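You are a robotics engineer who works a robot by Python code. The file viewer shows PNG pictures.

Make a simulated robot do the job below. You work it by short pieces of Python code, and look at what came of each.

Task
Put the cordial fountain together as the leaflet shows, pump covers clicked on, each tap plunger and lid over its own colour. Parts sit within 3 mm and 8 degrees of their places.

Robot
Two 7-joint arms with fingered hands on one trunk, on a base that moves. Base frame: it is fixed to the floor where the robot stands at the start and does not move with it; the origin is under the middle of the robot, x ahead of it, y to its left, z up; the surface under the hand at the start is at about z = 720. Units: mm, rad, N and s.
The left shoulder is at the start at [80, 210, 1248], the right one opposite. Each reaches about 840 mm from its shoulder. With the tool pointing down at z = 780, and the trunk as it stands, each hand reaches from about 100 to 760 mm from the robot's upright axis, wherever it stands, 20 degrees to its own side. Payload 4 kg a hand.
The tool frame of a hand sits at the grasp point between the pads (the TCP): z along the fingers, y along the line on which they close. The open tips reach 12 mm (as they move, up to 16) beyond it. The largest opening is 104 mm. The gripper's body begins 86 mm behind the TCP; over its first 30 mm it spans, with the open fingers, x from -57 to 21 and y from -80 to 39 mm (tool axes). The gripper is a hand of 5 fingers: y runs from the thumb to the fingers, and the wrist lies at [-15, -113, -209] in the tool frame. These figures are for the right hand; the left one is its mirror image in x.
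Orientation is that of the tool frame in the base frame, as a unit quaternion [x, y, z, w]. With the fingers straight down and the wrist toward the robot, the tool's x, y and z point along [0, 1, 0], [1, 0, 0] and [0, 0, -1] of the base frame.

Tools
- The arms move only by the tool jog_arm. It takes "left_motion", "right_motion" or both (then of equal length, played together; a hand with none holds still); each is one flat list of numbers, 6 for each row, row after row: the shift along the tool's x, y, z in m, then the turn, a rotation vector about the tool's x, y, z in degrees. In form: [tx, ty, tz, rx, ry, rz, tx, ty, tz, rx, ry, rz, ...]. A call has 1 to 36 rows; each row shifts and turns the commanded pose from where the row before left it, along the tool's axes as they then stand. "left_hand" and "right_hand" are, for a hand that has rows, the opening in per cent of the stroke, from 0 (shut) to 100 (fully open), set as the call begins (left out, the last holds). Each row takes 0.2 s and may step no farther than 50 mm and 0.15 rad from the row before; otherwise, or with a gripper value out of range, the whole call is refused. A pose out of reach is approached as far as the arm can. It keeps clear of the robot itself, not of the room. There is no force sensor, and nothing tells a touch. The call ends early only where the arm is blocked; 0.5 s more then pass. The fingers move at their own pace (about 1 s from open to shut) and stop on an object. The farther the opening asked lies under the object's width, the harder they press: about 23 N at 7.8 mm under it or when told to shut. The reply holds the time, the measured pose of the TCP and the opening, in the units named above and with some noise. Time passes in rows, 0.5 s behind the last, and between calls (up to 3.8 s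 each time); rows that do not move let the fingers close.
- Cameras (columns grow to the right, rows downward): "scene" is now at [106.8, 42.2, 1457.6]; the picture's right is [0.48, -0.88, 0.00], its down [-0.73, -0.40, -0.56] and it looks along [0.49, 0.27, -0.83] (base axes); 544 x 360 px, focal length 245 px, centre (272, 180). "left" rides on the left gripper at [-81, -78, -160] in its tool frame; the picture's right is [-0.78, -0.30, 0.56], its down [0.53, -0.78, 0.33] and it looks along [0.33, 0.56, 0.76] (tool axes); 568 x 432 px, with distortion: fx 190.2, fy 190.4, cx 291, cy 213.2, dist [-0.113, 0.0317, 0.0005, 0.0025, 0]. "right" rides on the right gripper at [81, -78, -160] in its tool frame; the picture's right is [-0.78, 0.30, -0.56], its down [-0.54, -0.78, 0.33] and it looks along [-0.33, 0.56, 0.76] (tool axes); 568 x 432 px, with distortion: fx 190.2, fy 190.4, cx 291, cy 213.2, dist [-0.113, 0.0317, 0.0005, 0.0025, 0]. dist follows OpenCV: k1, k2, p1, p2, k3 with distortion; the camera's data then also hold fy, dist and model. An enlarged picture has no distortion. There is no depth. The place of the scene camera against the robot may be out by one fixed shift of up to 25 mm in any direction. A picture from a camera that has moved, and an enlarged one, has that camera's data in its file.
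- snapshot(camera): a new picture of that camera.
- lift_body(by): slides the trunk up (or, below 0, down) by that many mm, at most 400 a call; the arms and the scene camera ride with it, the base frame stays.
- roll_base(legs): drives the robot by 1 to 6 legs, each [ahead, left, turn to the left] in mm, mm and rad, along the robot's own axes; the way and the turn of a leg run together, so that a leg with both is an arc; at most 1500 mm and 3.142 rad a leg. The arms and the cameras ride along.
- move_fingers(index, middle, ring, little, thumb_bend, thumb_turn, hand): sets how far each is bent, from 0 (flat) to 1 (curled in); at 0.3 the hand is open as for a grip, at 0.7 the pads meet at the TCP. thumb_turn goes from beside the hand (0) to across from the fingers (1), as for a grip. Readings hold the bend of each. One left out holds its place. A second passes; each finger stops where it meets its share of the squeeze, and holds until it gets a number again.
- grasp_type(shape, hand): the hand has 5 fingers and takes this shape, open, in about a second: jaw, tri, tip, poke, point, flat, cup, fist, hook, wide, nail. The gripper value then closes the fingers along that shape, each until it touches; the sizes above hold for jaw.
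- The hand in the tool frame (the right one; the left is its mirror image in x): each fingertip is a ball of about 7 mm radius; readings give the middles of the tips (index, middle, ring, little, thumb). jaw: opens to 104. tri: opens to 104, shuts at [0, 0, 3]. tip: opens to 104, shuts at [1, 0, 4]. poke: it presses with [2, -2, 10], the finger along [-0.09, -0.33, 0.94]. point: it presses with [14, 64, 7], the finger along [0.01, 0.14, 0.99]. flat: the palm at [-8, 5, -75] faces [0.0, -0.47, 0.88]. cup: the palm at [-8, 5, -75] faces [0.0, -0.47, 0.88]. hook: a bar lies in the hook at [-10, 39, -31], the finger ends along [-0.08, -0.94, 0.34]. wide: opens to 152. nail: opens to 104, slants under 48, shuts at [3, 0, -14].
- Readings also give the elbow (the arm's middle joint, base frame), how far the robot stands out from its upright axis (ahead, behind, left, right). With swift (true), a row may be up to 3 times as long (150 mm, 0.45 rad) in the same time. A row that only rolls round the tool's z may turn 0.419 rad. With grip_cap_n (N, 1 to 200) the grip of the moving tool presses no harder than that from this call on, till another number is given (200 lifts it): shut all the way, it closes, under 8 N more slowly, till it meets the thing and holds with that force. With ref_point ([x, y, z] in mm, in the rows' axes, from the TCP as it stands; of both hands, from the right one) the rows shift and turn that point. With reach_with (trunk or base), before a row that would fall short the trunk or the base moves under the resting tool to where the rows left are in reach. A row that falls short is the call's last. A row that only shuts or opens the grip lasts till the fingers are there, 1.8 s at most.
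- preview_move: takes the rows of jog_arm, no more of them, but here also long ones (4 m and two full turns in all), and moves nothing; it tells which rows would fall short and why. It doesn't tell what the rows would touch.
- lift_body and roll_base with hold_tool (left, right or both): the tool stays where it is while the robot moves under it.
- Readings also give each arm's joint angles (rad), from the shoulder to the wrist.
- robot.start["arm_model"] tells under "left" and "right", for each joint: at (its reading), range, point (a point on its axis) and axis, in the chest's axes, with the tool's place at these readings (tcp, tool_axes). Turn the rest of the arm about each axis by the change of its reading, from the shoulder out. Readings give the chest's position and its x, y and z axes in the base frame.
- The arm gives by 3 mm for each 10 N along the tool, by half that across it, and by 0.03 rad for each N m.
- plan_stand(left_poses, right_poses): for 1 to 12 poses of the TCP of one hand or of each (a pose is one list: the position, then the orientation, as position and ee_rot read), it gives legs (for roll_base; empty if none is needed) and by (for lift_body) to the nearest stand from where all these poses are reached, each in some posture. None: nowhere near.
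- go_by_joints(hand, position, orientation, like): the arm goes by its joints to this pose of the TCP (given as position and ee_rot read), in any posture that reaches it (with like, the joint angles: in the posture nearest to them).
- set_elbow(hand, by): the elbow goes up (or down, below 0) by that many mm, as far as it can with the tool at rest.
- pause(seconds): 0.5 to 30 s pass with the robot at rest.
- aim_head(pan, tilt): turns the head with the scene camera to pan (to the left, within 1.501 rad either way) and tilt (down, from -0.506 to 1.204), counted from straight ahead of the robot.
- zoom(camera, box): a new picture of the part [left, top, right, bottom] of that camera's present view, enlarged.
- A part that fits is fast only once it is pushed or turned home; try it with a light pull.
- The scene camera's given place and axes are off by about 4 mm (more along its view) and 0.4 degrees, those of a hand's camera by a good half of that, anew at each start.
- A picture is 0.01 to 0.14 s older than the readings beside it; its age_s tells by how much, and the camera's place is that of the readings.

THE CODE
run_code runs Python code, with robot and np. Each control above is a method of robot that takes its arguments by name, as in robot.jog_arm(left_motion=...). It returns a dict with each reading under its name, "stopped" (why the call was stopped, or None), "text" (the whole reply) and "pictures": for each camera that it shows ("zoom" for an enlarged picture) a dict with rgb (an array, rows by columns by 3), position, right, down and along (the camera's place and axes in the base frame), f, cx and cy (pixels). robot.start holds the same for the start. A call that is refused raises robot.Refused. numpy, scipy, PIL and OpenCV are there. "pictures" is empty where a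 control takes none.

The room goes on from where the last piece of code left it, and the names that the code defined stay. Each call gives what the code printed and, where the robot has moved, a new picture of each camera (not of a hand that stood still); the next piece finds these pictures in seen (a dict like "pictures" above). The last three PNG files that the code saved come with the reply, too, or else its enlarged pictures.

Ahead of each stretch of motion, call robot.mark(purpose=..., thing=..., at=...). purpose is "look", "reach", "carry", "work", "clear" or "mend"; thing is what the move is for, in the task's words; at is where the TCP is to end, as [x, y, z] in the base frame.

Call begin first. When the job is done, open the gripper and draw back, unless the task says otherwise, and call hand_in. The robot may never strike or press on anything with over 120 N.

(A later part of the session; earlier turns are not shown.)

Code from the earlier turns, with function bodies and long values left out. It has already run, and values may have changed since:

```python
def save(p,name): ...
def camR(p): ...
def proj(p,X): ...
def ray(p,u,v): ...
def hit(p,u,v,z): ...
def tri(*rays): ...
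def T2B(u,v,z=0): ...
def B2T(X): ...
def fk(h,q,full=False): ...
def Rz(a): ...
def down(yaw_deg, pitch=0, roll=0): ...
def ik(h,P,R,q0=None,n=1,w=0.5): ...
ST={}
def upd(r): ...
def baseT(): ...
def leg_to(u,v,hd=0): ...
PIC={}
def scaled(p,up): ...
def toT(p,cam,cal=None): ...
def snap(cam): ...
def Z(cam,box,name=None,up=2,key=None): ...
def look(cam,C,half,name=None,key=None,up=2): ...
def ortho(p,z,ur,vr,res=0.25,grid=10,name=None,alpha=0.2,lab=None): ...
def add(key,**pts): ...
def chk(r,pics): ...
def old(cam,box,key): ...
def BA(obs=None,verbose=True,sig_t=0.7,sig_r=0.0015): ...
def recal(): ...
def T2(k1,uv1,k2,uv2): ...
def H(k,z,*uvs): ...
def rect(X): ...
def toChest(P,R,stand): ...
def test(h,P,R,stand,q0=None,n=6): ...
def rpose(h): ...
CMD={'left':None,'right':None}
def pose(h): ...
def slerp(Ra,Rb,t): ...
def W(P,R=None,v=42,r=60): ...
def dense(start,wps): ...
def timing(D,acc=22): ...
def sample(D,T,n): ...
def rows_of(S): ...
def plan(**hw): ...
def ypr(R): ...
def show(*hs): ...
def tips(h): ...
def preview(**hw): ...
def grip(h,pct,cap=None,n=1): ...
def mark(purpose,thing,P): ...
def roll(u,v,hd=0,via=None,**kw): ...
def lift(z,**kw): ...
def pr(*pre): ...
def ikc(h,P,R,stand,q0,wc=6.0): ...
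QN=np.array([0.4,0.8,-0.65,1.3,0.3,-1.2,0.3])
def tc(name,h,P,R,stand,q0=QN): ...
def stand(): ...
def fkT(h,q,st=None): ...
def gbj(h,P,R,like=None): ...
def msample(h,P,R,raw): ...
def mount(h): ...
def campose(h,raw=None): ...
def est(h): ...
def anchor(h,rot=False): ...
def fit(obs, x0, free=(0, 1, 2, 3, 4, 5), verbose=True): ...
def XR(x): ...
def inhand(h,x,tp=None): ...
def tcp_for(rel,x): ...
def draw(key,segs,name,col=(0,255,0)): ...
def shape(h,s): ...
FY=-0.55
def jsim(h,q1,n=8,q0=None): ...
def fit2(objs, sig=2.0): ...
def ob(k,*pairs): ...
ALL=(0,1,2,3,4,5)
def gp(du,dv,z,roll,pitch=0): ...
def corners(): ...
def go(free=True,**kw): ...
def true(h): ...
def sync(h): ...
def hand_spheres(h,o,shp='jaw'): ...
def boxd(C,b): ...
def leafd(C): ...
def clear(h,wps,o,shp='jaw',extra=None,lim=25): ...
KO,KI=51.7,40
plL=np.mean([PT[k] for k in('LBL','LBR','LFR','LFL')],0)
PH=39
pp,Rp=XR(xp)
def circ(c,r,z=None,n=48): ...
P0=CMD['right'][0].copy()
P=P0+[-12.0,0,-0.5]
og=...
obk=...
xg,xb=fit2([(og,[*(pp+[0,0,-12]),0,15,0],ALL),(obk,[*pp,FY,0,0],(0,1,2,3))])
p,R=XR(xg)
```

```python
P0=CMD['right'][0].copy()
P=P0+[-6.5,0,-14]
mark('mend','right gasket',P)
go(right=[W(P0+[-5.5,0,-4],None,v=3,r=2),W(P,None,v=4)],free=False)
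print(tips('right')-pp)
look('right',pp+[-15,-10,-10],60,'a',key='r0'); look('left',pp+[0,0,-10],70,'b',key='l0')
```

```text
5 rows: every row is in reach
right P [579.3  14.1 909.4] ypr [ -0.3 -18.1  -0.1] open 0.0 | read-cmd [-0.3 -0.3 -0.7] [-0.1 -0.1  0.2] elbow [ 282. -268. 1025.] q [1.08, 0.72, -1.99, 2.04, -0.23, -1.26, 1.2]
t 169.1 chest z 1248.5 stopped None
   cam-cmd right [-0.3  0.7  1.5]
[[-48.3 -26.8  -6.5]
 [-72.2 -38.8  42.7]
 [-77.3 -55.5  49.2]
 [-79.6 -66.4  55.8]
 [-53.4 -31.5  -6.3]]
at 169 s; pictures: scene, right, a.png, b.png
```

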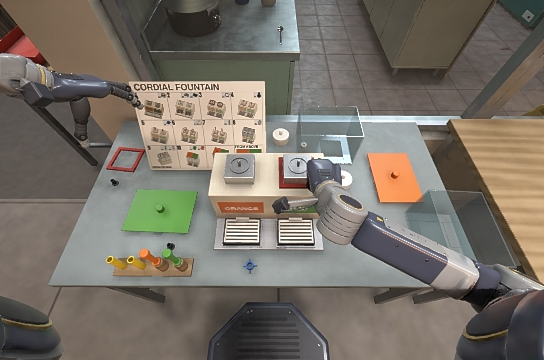

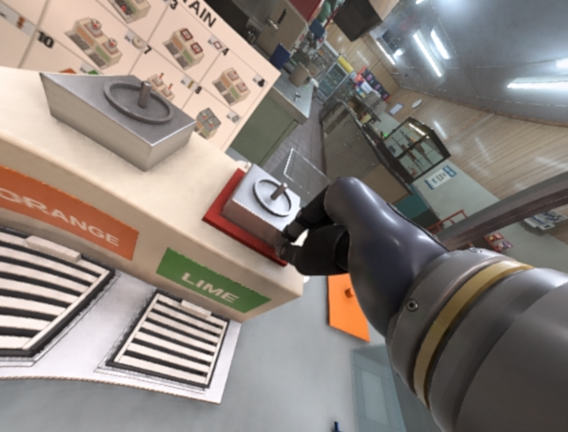

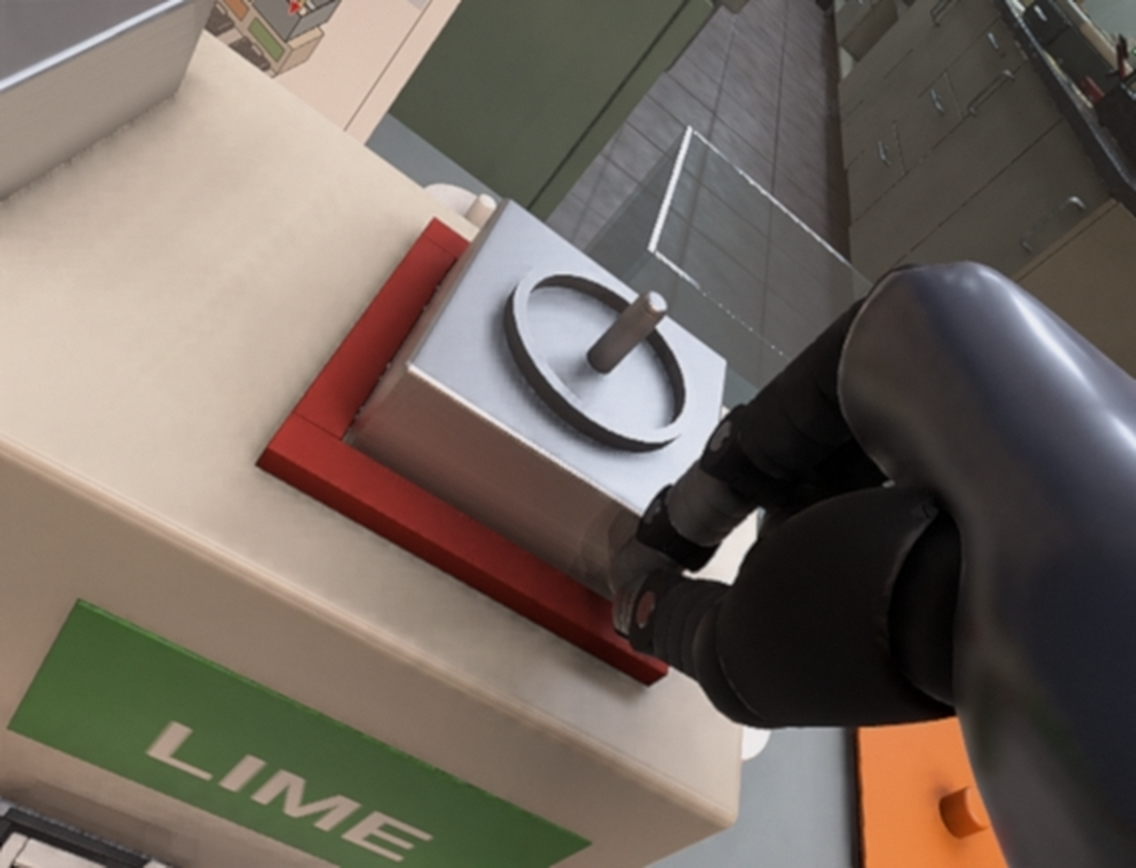

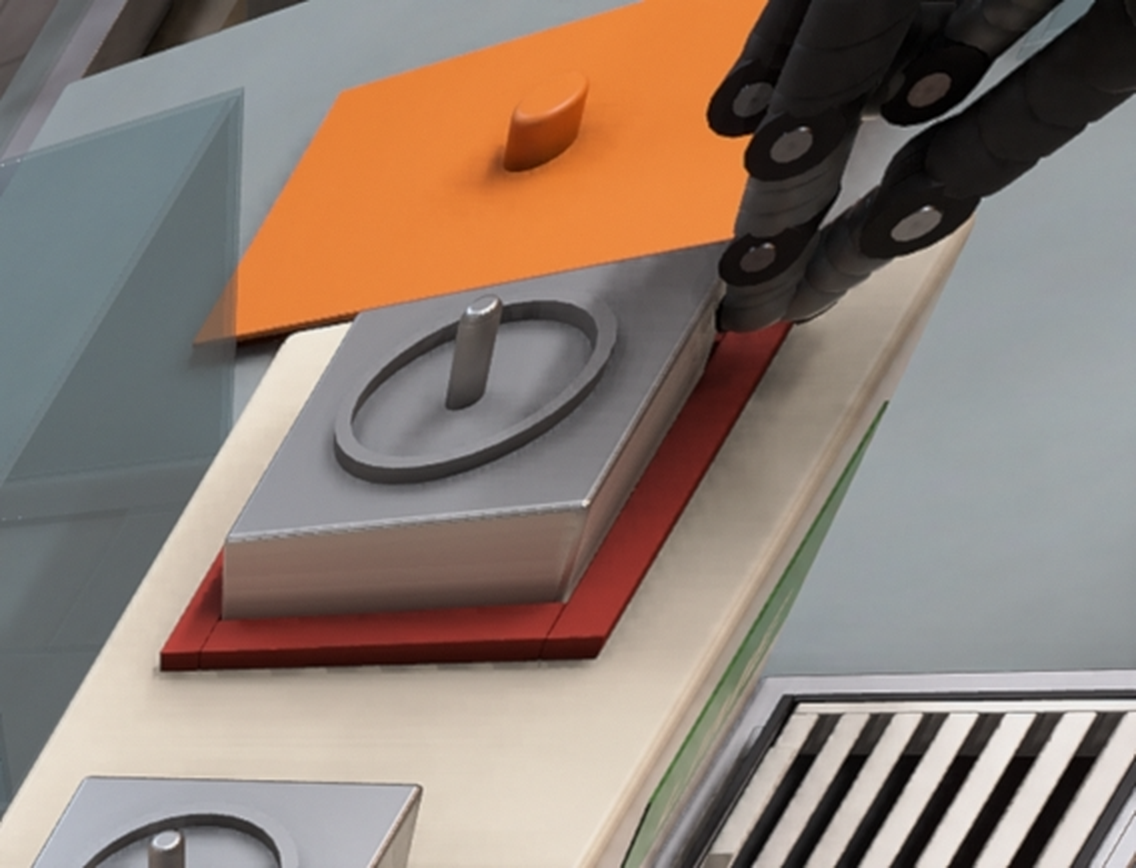

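```python
print(QN)
print([j['range'] for j in robot.start['arm_model']['left']['joints']] if 'joints' in robot.start['arm_model']['left'] else robot.start['arm_model']['left'].keys())
for st in [(160,280,0,1248),(140,260,0,1200),(160,240,0,1200),(130,280,0,1200)]:
    print(st)
    tc(' K1 pick','left',(758,667,724),down(-7.4,0,-12),st)
    tc(' K1 place0','left',(586,205,925),down(-0.5,10,-12),st)
    tc(' K1 place90','left',(632,250,925),down(-90.5,10,-12),st)
    tc(' S1 pick','left',(696,667,738),down(-10),st)
    tc(' S2 pick','left',(468,422,738),down(-80),st)
    tc(' pinR','left',(631,45,960),down(-50),st)
    tc(' pinL','left',(631,205,960),down(-50),st)
```

```text
[ 0.4  0.8 -0.7  1.3  0.3 -1.2  0.3]
dict_keys(['at', 'range', 'point', 'axis', 'slides', 'tcp', 'tool_axes'])
(160, 280, 0, 1248)
 K1 pick err 0.3 [0.59, 0.79, -0.21, 0.4, 0.87, -0.86, -0.95] margin 0.36 elbow [ 402.  604. 1022.]
 K1 place0 err 0.1 [0.2, 1.16, -1.6, 1.69, 0.7, -1.38, 1.61] margin 0.62 elbow [ 505.  564. 1129.]
 K1 place90 err 0.0 [0.2, 1.2, -1.36, 1.09, 1.6, -1.34, -0.69] margin 0.66 elbow [ 507.  564. 1133.]
 S1 pick err 0.0 [0.67, 0.44, -0.2, 1.01, 0.56, -0.96, -0.85] margin 0.97 elbow [322. 560. 967.]
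 S2 pick err 0.1 [-0.94, -0.32, 0.85, 1.65, 0.88, -1.32, -1.44] margin 0.69 elbow [164. 566. 966.]
 pinR err 0.0 [-0.29, 1.14, -1.17, 1.13, 0.74, -1.13, 0.46] margin 0.88 elbow [ 503.  430. 1116.]
 pinL err 0.0 [0.29, 1.1, -1.39, 1.6, 0.86, -1.15, 0.38] margin 0.86 elbow [ 487.  584. 1106.]
(140, 260, 0, 1200)
 K1 pick err 0.3 [0.63, 0.89, -0.35, 0.41, 0.93, -0.92, -0.86] margin 0.37 elbow [392. 605. 995.]
 K1 place0 err 0.1 [0.26, 1.34, -1.58, 1.72, 0.88, -1.37, 1.58] margin 0.63 elbow [ 496.  564. 1130.]
 K1 place90 err 0.1 [0.23, 1.31, -1.35, 1.07, 1.7, -1.42, -0.72] margin 0.59 elbow [ 496.  554. 1118.]
 S1 pick err 0.0 [0.76, 0.55, -0.36, 1.03, 0.61, -1.05, -0.75] margin 0.96 elbow [316. 572. 933.]
 S2 pick err 0.2 [-1.18, -0.31, 1.17, 1.74, 0.92, -1.48, -1.37] margin 0.53 elbow [164. 554. 915.]
 pinR err 0.0 [-0.22, 1.26, -1.19, 1.15, 0.88, -1.18, 0.42] margin 0.83 elbow [ 500.  426. 1101.]
 pinL err 0.0 [0.33, 1.25, -1.36, 1.6, 1.04, -1.17, 0.34] margin 0.84 elbow [ 480.  580. 1100.]
(160, 240, 0, 1200)
 K1 pick err 0.2 [0.71, 0.86, -0.38, 0.47, 0.95, -0.96, -0.88] margin 0.43 elbow [397. 595. 988.]
 K1 place0 err 0.1 [0.34, 1.35, -1.61, 1.83, 0.88, -1.38, 1.62] margin 0.62 elbow [ 509.  564. 1133.]
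 K1 place90 err 0.1 [0.33, 1.31, -1.39, 1.2, 1.71, -1.4, -0.68] margin 0.60 elbow [ 505.  561. 1117.]
 S1 pick err 0.0 [0.79, 0.52, -0.28, 1.06, 0.6, -1.1, -0.84] margin 0.91 elbow [329. 548. 929.]
 S2 pick err 0.1 [-1.12, -0.44, 1.09, 1.77, 1.02, -1.42, -1.38] margin 0.59 elbow [164. 563. 931.]
 pinR err 0.0 [-0.13, 1.27, -1.27, 1.3, 0.89, -1.19, 0.5] margin 0.81 elbow [ 523.  431. 1103.]
 pinL err 0.0 [0.42, 1.25, -1.4, 1.71, 1.04, -1.17, 0.38] margin 0.83 elbow [ 489.  583. 1101.]
(130, 280, 0, 1200)
 K1 pick err 0.2 [0.6, 0.88, -0.36, 0.42, 0.93, -0.9, -0.81] margin 0.39 elbow [386. 618. 993.]
 K1 place0 err 0.1 [0.19, 1.34, -1.55, 1.64, 0.88, -1.37, 1.56] margin 0.63 elbow [ 491.  564. 1129.]
 K1 place90 err 0.1 [0.15, 1.31, -1.31, 0.97, 1.68, -1.42, -0.73] margin 0.58 elbow [ 492.  550. 1118.]
 S1 pick err 0.0 [0.74, 0.55, -0.41, 1.04, 0.6, -1.02, -0.68] margin 0.99 elbow [308. 591. 934.]
 S2 pick err 0.2 [-1.04, -0.16, 1.09, 1.72, 0.78, -1.55, -1.41] margin 0.46 elbow [165. 528. 904.]
 pinR err 0.0 [-0.3, 1.27, -1.13, 1.03, 0.85, -1.16, 0.37] margin 0.85 elbow [ 485.  422. 1101.]
 pinL err 0.0 [0.25, 1.25, -1.33, 1.52, 1.03, -1.17, 0.33] margin 0.84 elbow [ 478.  579. 1099.]
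at 169 s; pictures: none, as the robot has not moved
```

```python
P0=CMD['right'][0].copy()
P=np.array([575,-205,1050.])
wp=[W(P0+[-8,0,40],None,v=25,r=25),W(P,down(32),v=42)]
tc('tgt','right',P,down(32),stand())
mark('clear','right gasket',P)
go(right=wp,rg=30,grip_cap_n=200)
mark('reach','left gasket',(758,667,760))
roll(165,280,0)
shape('left','nail')
show()
```

```text
tgt err 0.1 [1.39, 1.21, -1.2, 1.76, 1.46, -1.37, -0.31] margin 0.48 elbow [ 226. -358. 1133.]
9 rows: every row is in reach
right P [ 573.2 -204.7 1052.2] ypr [31.7 -0.1 -0.2] open 28.9 | read-cmd [-1.8  0.3  2.2] [-0.2 -0.2 -0.3] elbow [ 204. -379. 1220.] q [1.49, 1.49, -1.46, 1.79, 1.7, -1.08, -0.31]
t 171.4 chest z 1248.8 stopped None
   cam-cmd right [-0.2 -2.1  3.4]
base [167.8 276.9  -0. ] None
nail 91.0 [[0.2, 58.1, 1.8], [9.2, -2.8, -42.6], [25.3, -7.0, -49.5], [37.2, -9.1, -56.8], [-0.2, -60.7, 2.4]]
left P [ 678.2  610.8 1069. ] ypr [-31.4   0.1  -0.1] open 91.0 elbow [ 335.  750. 1131.] q [1.21, 1.2, -1.05, 1.59, 1.37, -1.45, -0.32]
right P [ 620.7  -56.7 1050.8] ypr [32.  -0.1 -0.1] open 28.9 elbow [ 254. -231. 1222.] q [1.49, 1.49, -1.46, 1.79, 1.7, -1.08, -0.31]
t 174.2 chest z 1248.9 stopped None
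at 174 s; pictures: scene, right, left
```

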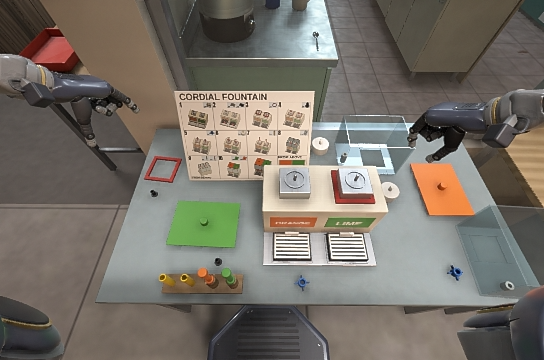

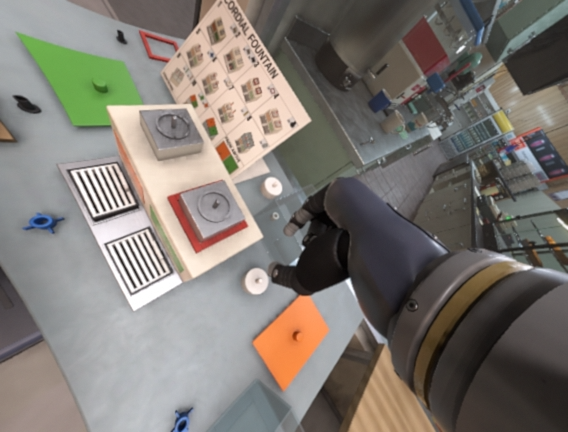

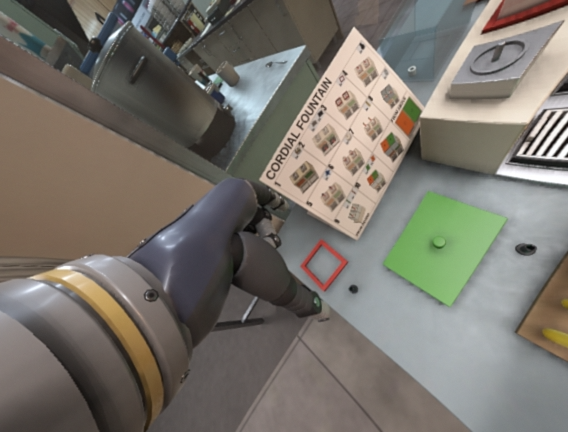

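```python
K1c=np.array([803,661,724.]); K1y=-7.4
fb=K1c+Rz(np.radians(K1y))@[-45.9,0,0]
P=fb+[0,0,24]
wp=[W(fb+[-15,-8,130],down(K1y),v=42,r=60),W(P,down(K1y),v=25)]
clear('left',wp,22,'tip')
mark('reach','left gasket',fb)
go(left=wp,lg=22)
print(ST['left_fingertips']); print(tips('left'))
look('left',fb+[20,0,0],70,'a',key='l0'); look('scene',fb+[0,0,20],90,'b',key='s0'); look('right',fb+[0,0,20],90,'c',key='r0')
```

```text
12 rows: every row is in reach
left P [756.4 668.  748.5] ypr [-7.5  0.3 -0. ] open 23.0 | read-cmd [-1.   1.1  0.5] [-0.   0.3 -0.1] elbow [ 356.  667. 1029.] q [0.96, 0.79, -1.2, 0.83, 1.03, -0.67, -0.44]
t 177.5 chest z 1248.8 stopped None
   cam-cmd left [-1.1  0.5  1. ]
[[-3.4, 19.2, -13.6], [8.7, -4.3, -46.3], [25.2, -7.2, -54.4], [37.3, -8.3, -60.8], [-1.5, -20.0, -15.1]]
[[775.1 662.1 762. ]
 [753.5 677.2 794.8]
 [752.9 693.9 802.9]
 [753.4 706.  809.3]
 [736.5 669.1 763.7]]
at 178 s; pictures: scene, left, a.png, b.png, c.png
```

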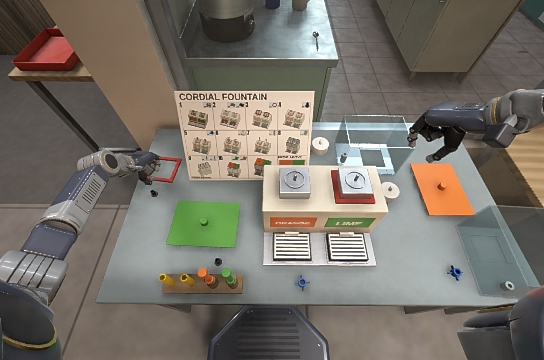

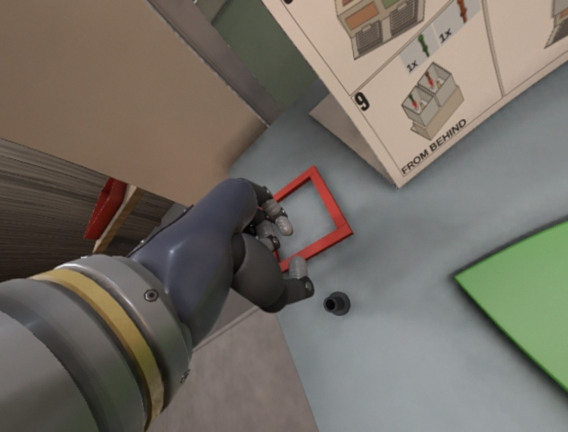

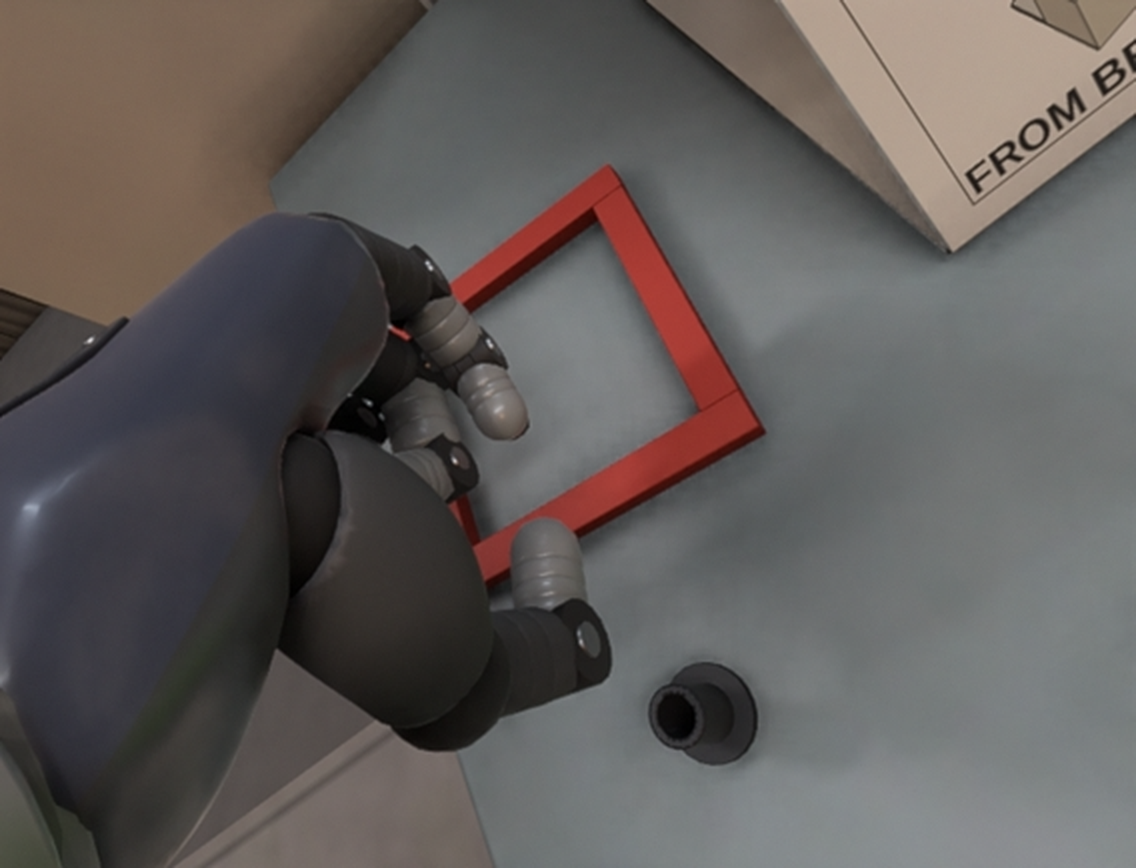

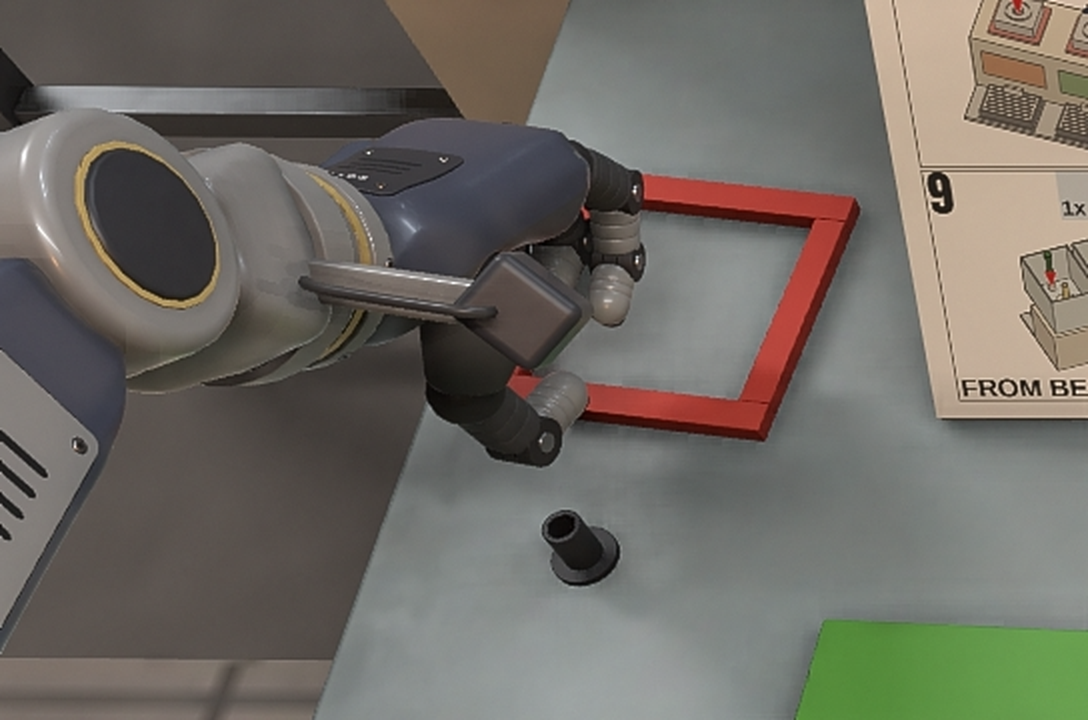

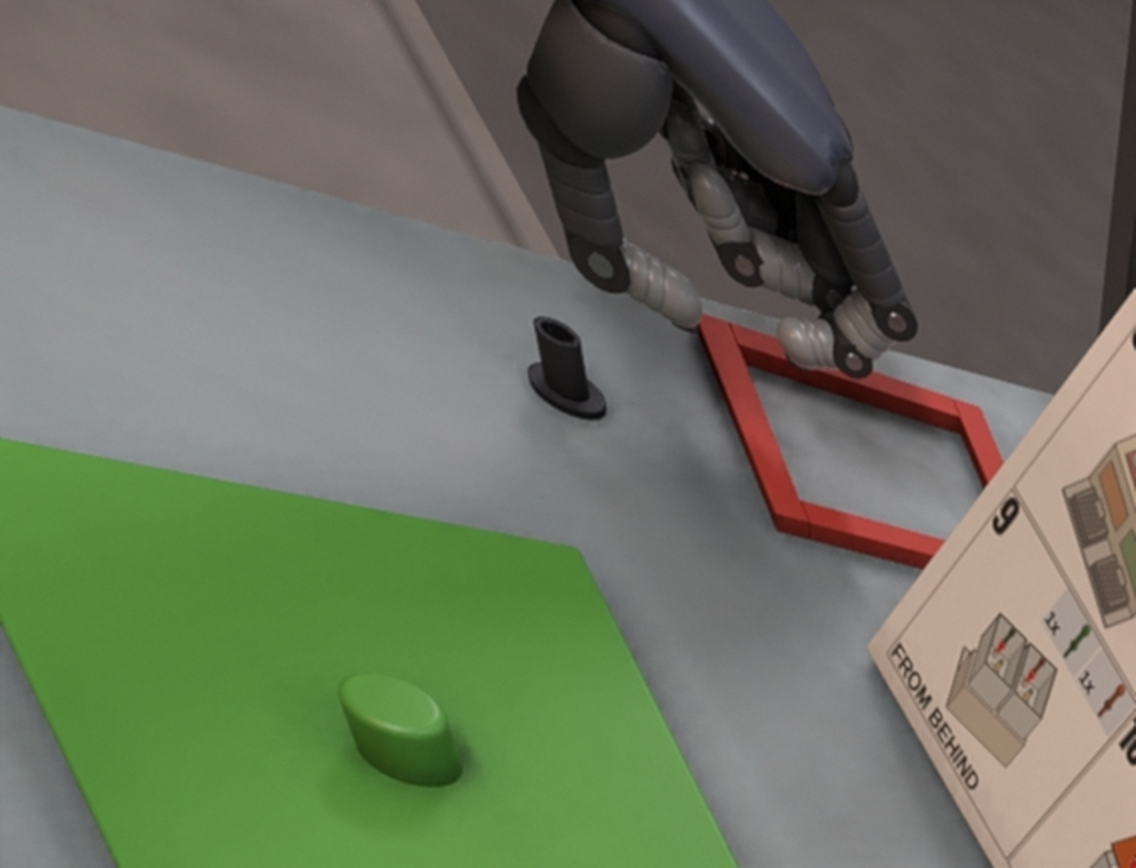

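```python
P,R=est('left'); print(P,ypr(R))
def toolhit(key,uv,x,tp):
    P,R=tp; o,d=ray(PIC[key],*uv); o=R.T@(o-P); d=R.T@d; return (o+d*(x-o[0])/d[0]).round(1)
for n,uv,x in [('itip',(802,342),-3.4),('dip',(852,362),-11),('pip',(897,322),-11),('ttip',(680,303),-1.5),('tip',(599,263),-10),('mid pip',(827,296),1),('mid dip',(742,264),1)]:
    print(n,toolhit('r0',uv,x,(P,R)))
og=ob('l0',((KO,-KO,4),(610,165)),((-KO,-KO,4),(766,429)),((KI,-KI,4),(594,206)),((-KI,-KI,4),(697,410)),((-KI,KI,4),(474,546)))+ob('s0',((KO,-KO,4),(857,198)),((-KO,-KO,4),(763,428)),((KI,-KI,4),(812,220)),((-KI,-KI,4),(738,400)),((-KO,-KO,-4),(765,440)))+ob('r0',((-KO,KO,4),(702,314)),((-KO,-KO,4),(776,515)),((-KO,-KO,-4),(779,529)),((KO,KO,4),(979,407)))
xg,=fit2([(og,[*K1c,K1y,0,0],(0,1,2,3))])
print(inhand('left',xg,(P,R))[0])
look('left',(696,667,730),22,'a',key='l1');look('right',(696,667,730),30,'b',key='r1')
```

```text
[756.4 667.6 748.8] [-7.5  0.2 -0.1]
itip [ -3.4  18.1 -14.3]
dip [-11.   32.7 -18. ]
pip [-11.   48.1 -38.2]
ttip [ -1.5 -19.5 -12.1]
tip [-10.  -43.6 -21.5]
mid pip [  1.   28.1 -31.2]
mid dip [  1.    1.4 -31.6]
fit [803.  661.5 722.2  -7.6   0.    0. ]
res [2, 5, 3, 5, 1, 1, 4, 3, 2, 2, 5, 3, 4, 3] shifts {'l0': [1.0, 1.7, -0.7], 's0': [-0.0, -0.5, 0.3], 'r0': [-0.9, -1.1, 0.4]}
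[ 0.1 47.  26.4]
at 178 s; pictures: a.png, b.png
```

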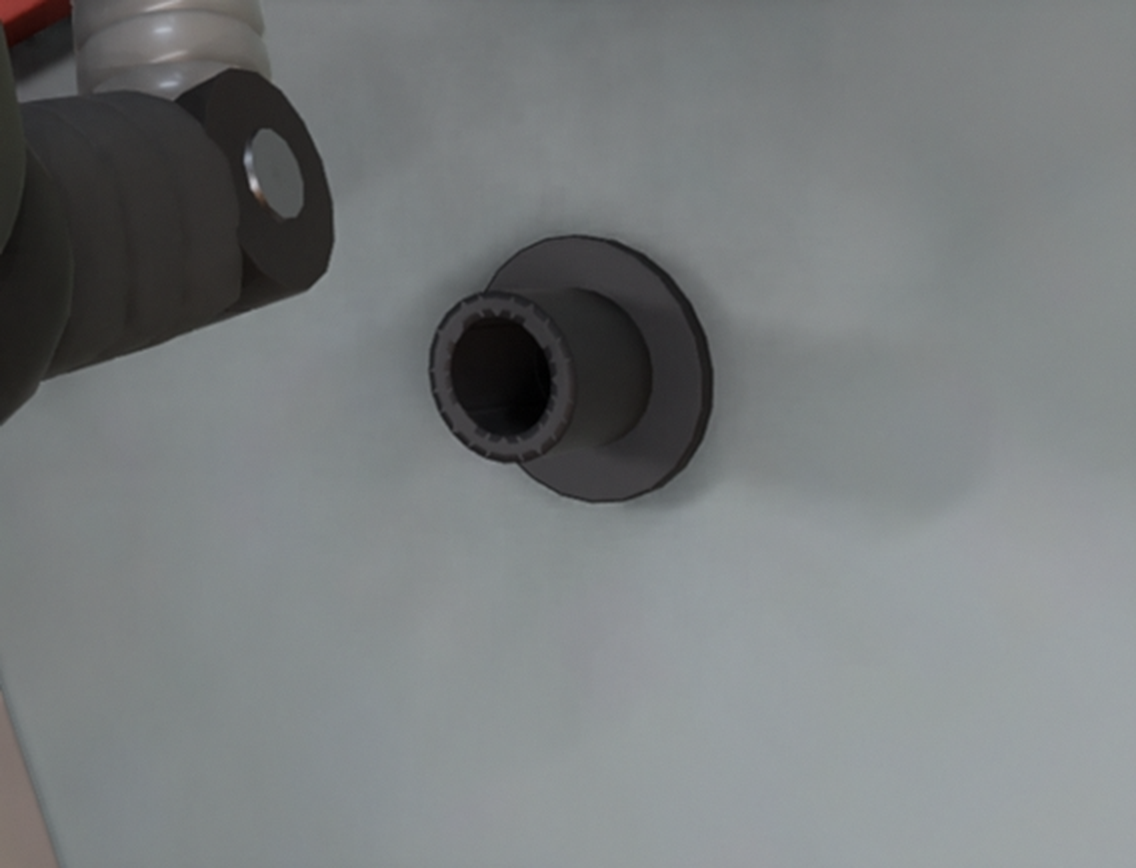

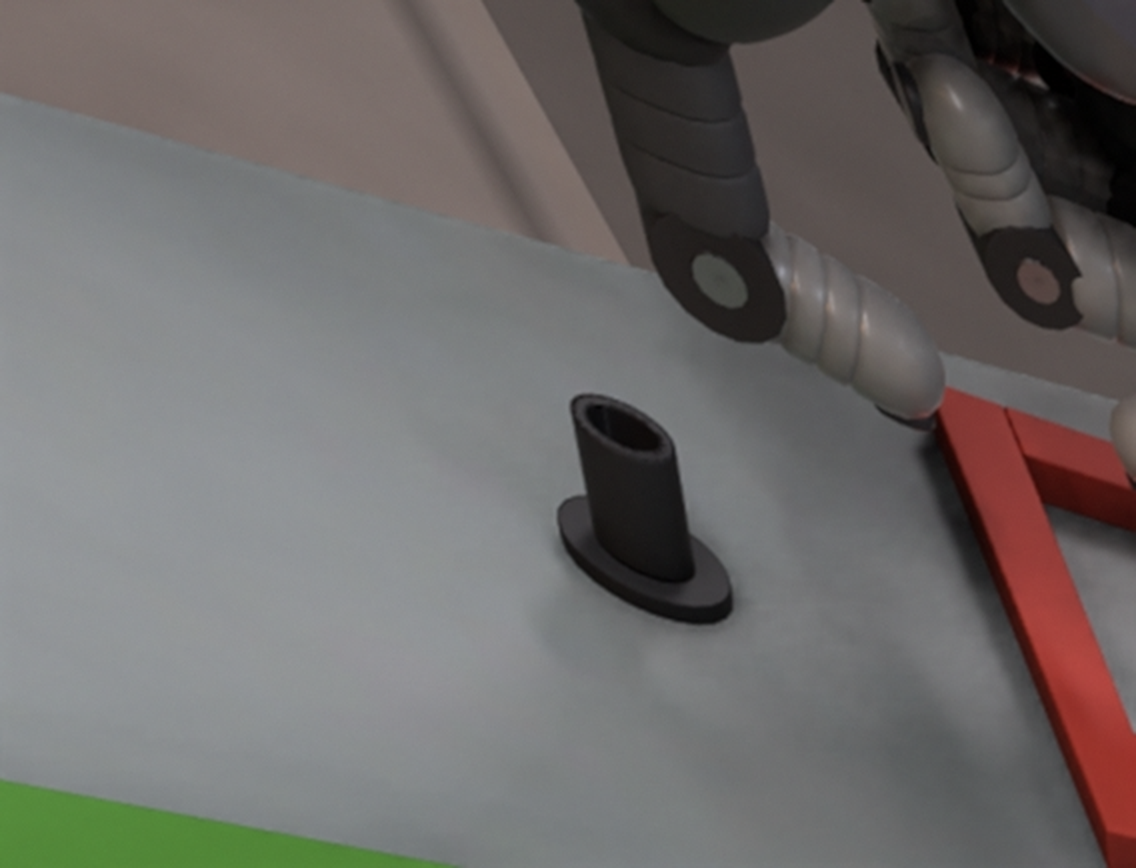

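```python
P0,R0_=CMD['left']
P=P0+R0_@[19,1.3,36.0]
go(left=[W(P0+R0_@[19,1.3,16],None,v=18,r=10),W(P,None,v=8)],free=False)
print(ST['left_fingertips']); print(tips('left'))
c=P+[0,0,10]
look('left',c,40,'a',key='l0'); look('right',c,50,'b',key='r0')
```

```text
5 rows: every row is in reach
left P [761.1 687.9 714. ] ypr [-7.5  0.2  0. ] open 23.1 | read-cmd [-0.1  2.4  2. ] [ 0.   0.2 -0.1] elbow [ 378.  652. 1031.] q [0.84, 0.8, -1.1, 0.57, 1.23, -0.59, -0.71]
t 178.9 chest z 1248.9 stopped None
   cam-cmd left [0.3 1.7 0.9]
[[-3.0, 17.8, -14.9], [8.7, -4.3, -46.3], [25.2, -7.2, -54.4], [37.3, -8.3, -60.8], [-1.5, -20.0, -15.1]]
[[778.4 682.6 728.8]
 [758.1 697.1 760.3]
 [757.4 713.8 768.4]
 [757.9 726.  774.8]
 [741.1 689.1 729.2]]
at 179 s; pictures: scene, left, a.png, b.png
```

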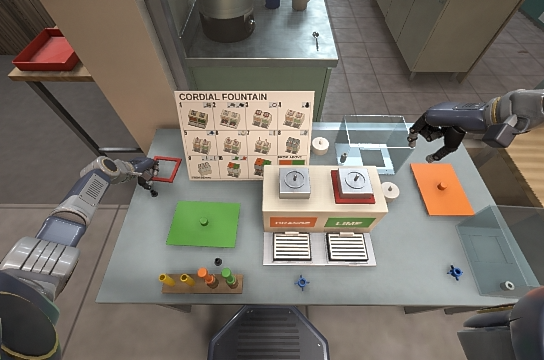

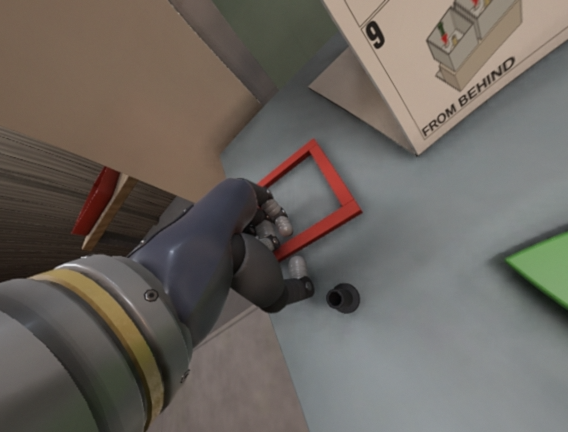

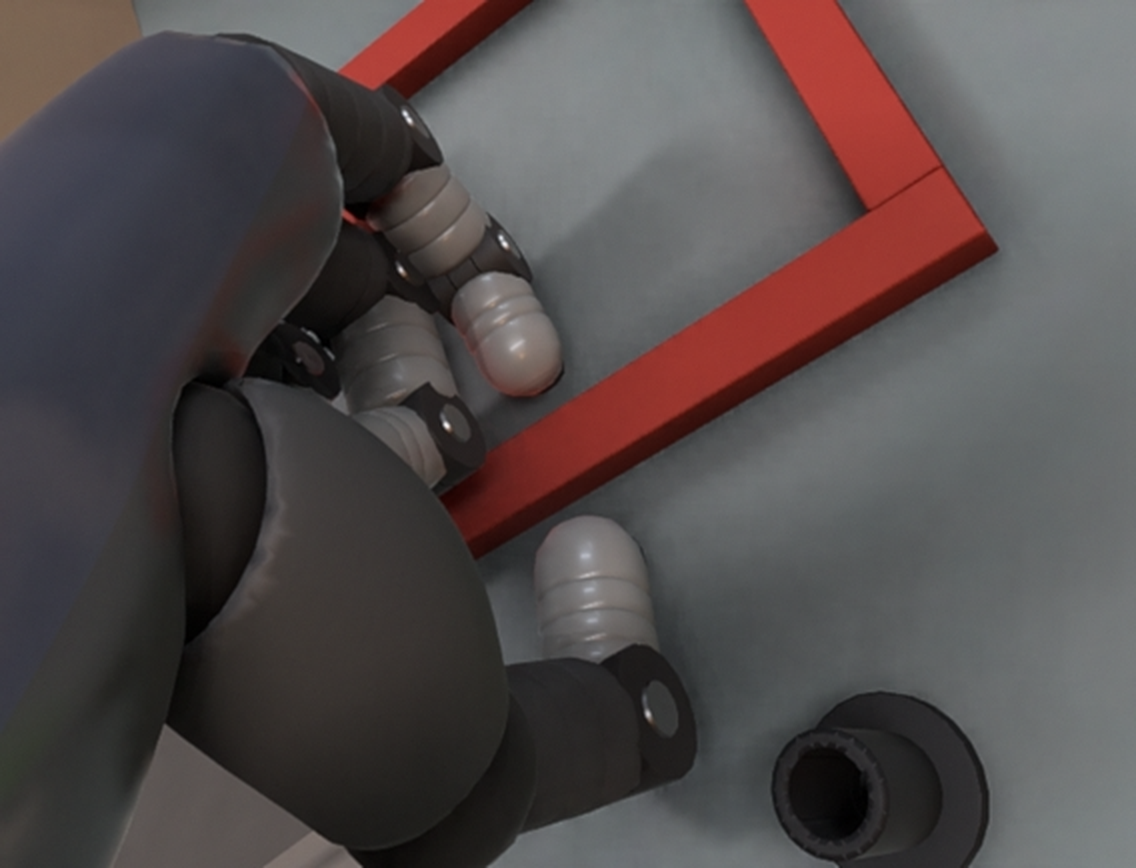

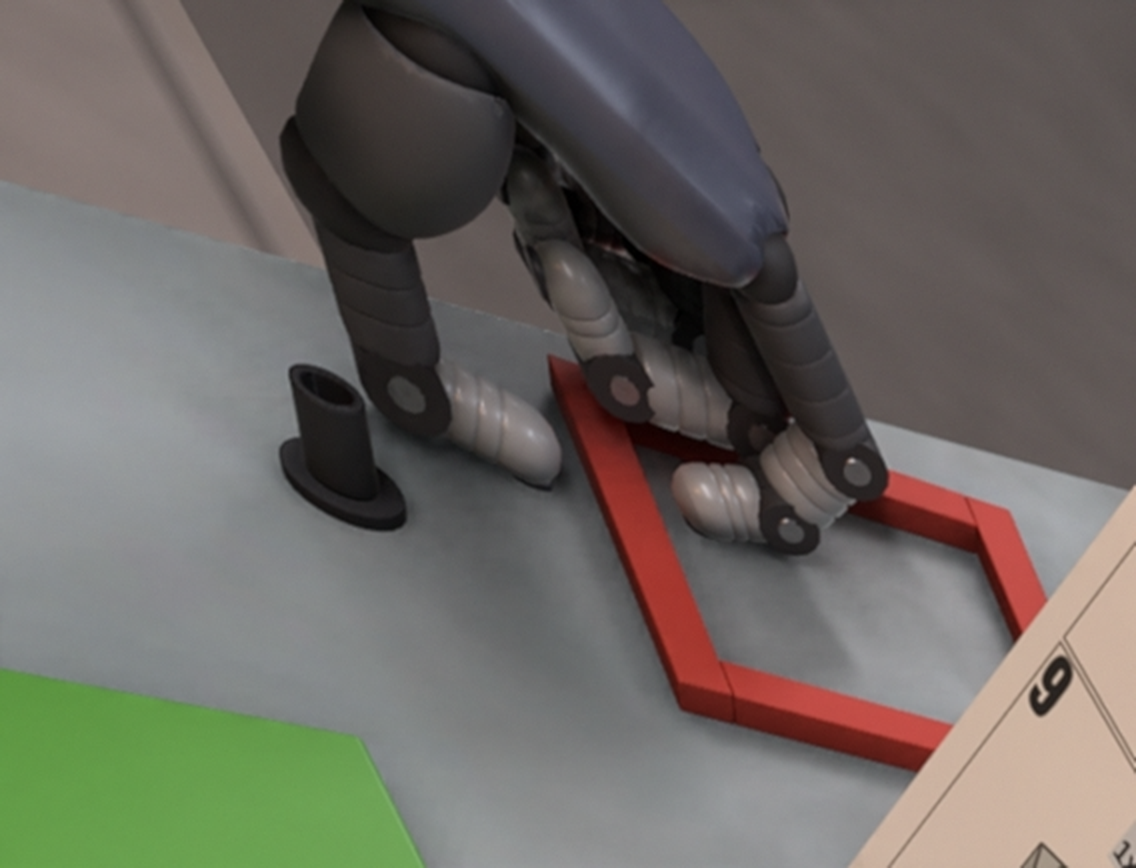

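```python
grip('left',0,cap=5,n=1)
look('right',c,50,'c',key='r1')
P0=CMD['left'][0]
mark('carry','left gasket',plL+[0,45,15] if len(plL)==3 else (632,250,925))
go(left=[W(P0+[0,0,24],None,v=8)])
print(ST['left_fingertips'])
c=CMD['left'][0]+[30,-10,10]
look('left',c,55,'a',key='l0'); look('right',c,70,'b',key='r0')
```

```text
left P [761.8 688.2 714.3] ypr [-7.6 -0.   0. ] open 12.5 | read-cmd [0.6 2.6 2.3] [ 0.   0.  -0.2] elbow [ 377.  651. 1031.] q [0.84, 0.8, -1.1, 0.57, 1.23, -0.59, -0.71]
t 179.6 chest z 1248.8 stopped None
[[-3.3, 11.3, -14.3], [8.7, -4.3, -46.3], [25.2, -7.2, -54.4], [37.3, -8.3, -60.8], [-1.0, -14.1, -14.6]]
4 rows: every row is in reach
left P [760.3 687.9 735.8] ypr [-7.4  0.1  0.1] open 6.4 | read-cmd [-0.9  2.3 -0.2] [ 0.1  0.1 -0. ] elbow [ 368.  666. 1036.] q [0.91, 0.82, -1.18, 0.69, 1.16, -0.63, -0.59]
t 181.4 chest z 1249.2 stopped None
   cam-cmd left [ 0.1  2.2 -0.1]
[[-3.7, 10.2, -12.5], [8.7, -3.6, -56.5], [24.7, -5.1, -65.1], [36.6, -5.9, -68.8], [-2.5, -13.0, -15.0]]
at 181 s; pictures: scene, left, c.png, a.png, b.png
```

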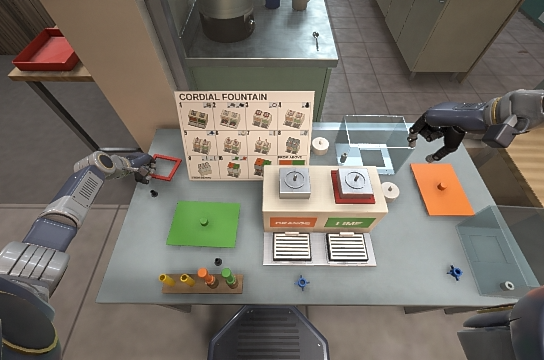

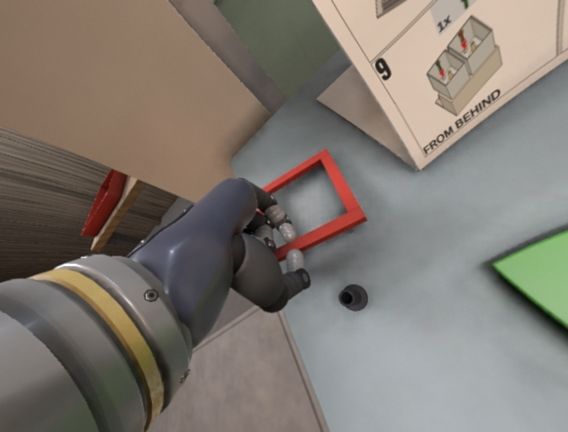

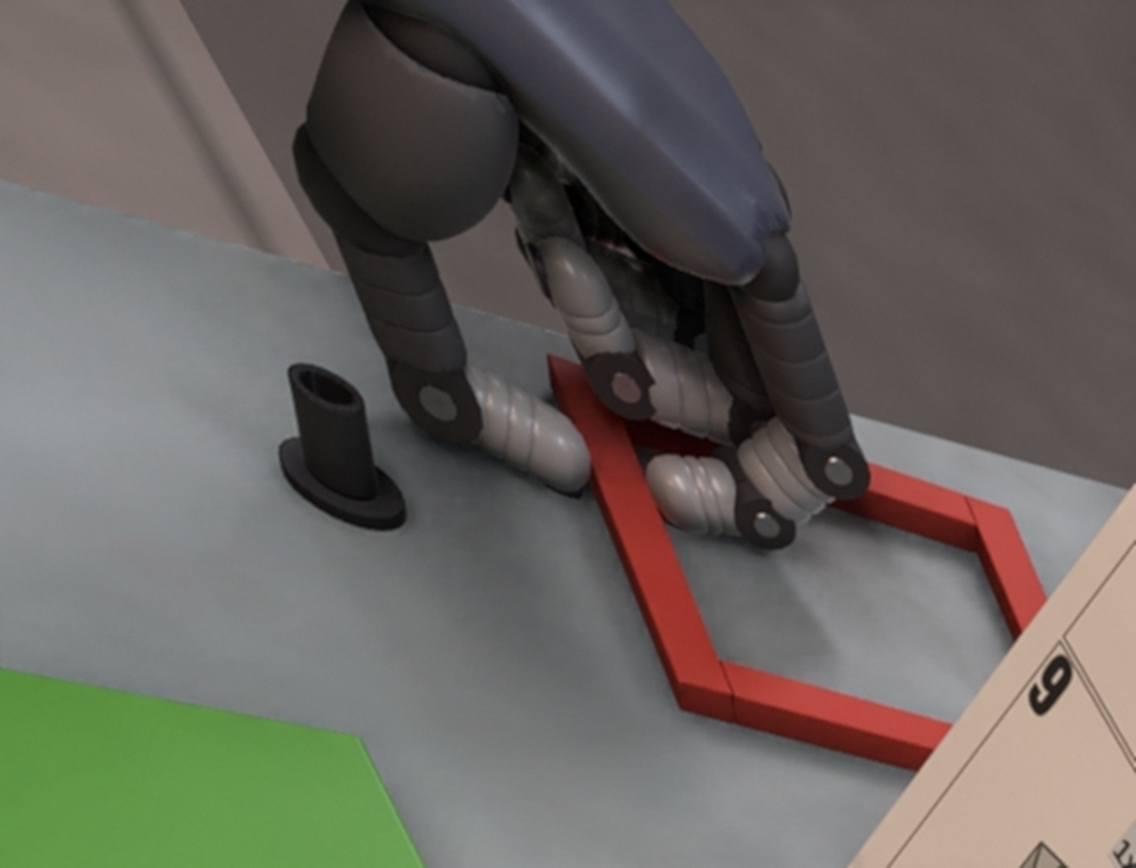

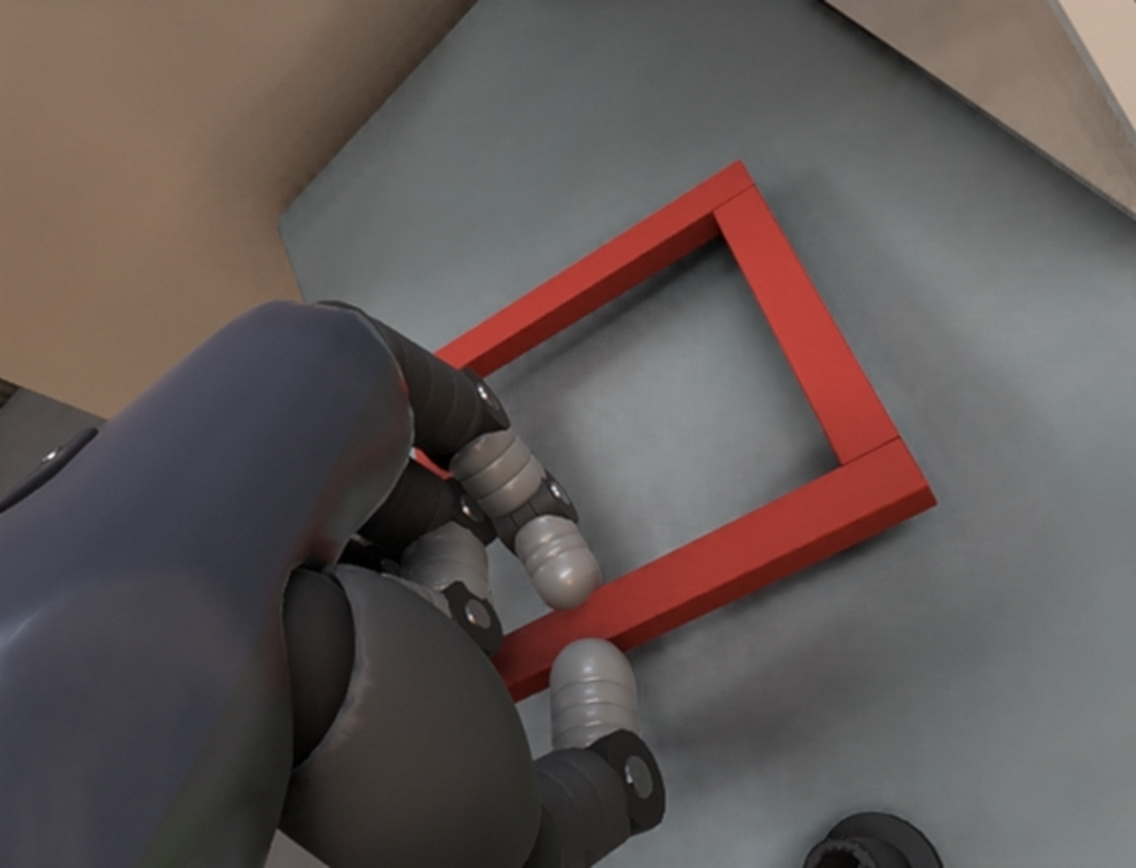

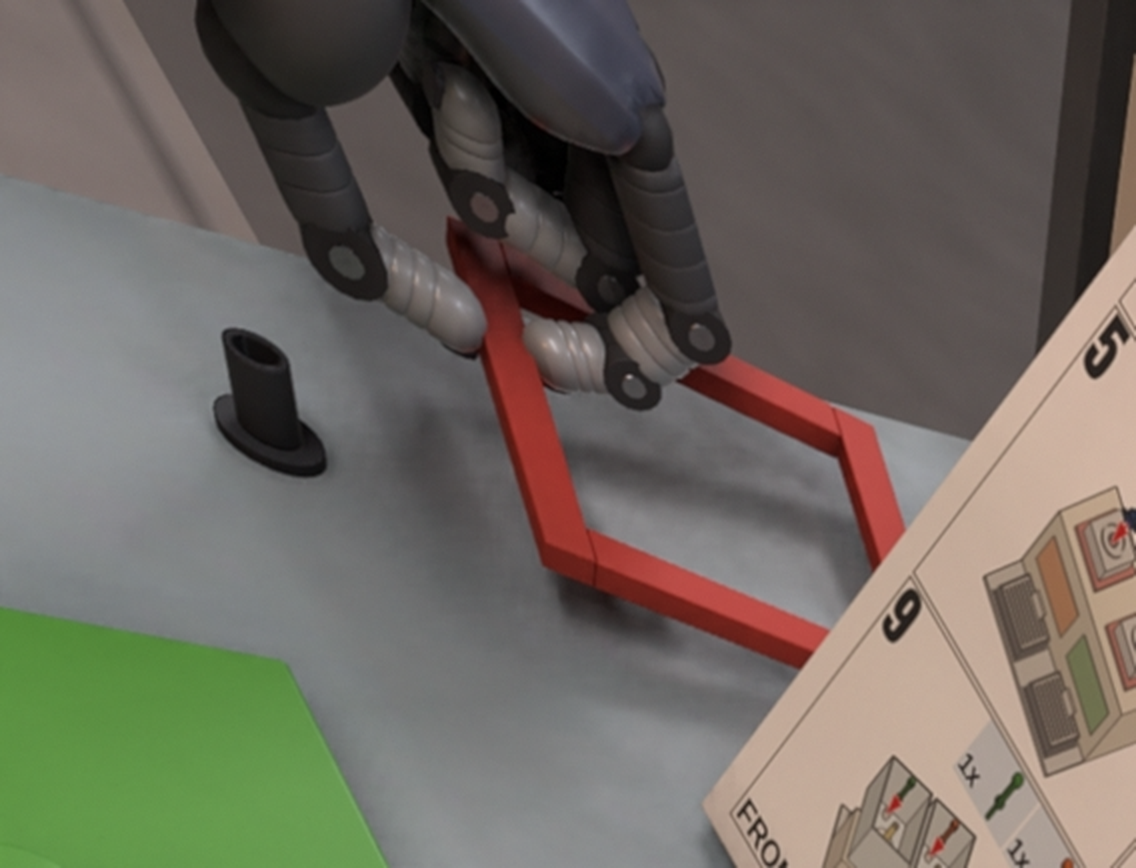

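```python
og=ob('l0',((KO,-KO,4),(739,160)),((-KO,-KO,4),(930,487)),((-KO,-KO,-4),(937,503)),((KI,-KI,4),(713,210)),((-KI,-KI,4),(839,465)),((KI,-KI,-4),(724,235)))+ob('r0',((-KO,KO,4),(449,217)),((-KO,-KO,4),(541,540)),((-KO,-KO,-4),(544,565)),((KO,KO,4),(874,429)),((KI,KI,4),(835,435)),((-KI,-KI,4),(590,529)))
xg,=fit2([(og,[*K1c,K1y,0,0],ALL)])
rel=inhand('left',xg); print(rel[0])
p,R=XR(xg)
for m in [(KO,KO,-4),(KO,-KO,-4),(-KO,-KO,-4),(-KO,KO,-4)]: print(m,(R@m+p).round(1))
Pt,Rt=est('left')
for t in ST['left_fingertips'][0],ST['left_fingertips'][4]: print('tip in gasket',(R.T@(Rt@t+Pt-p)).round(1))
look('left',CMD['left'][0]+[0,0,12],18,'a',key='l1'); look('right',CMD['left'][0]+[0,0,12],25,'b',key='r1')
```

```text
fit [800.3 659.8 737.7 -10.1   7.1   4.8]
res [2, 3, 3, 3, 1, 1, 1, 4, 3, 4, 5, 4] shifts {'l0': [-0.2, 0.6, -0.3], 'r0': [0.2, -0.6, 0.3]}
[-22.7  42.6  -1.9]
(51.7, 51.7, -4) [859.9 701.9 731.7]
(51.7, -51.7, -4) [840.8 600.6 723. ]
(-51.7, -51.7, -4) [739.8 618.5 735.7]
(-51.7, 51.7, -4) [758.8 719.8 744.4]
tip in gasket [-34.3  18.    5. ]
tip in gasket [-57.7  18.1   4.7]
at 181 s; pictures: a.png, b.png
```

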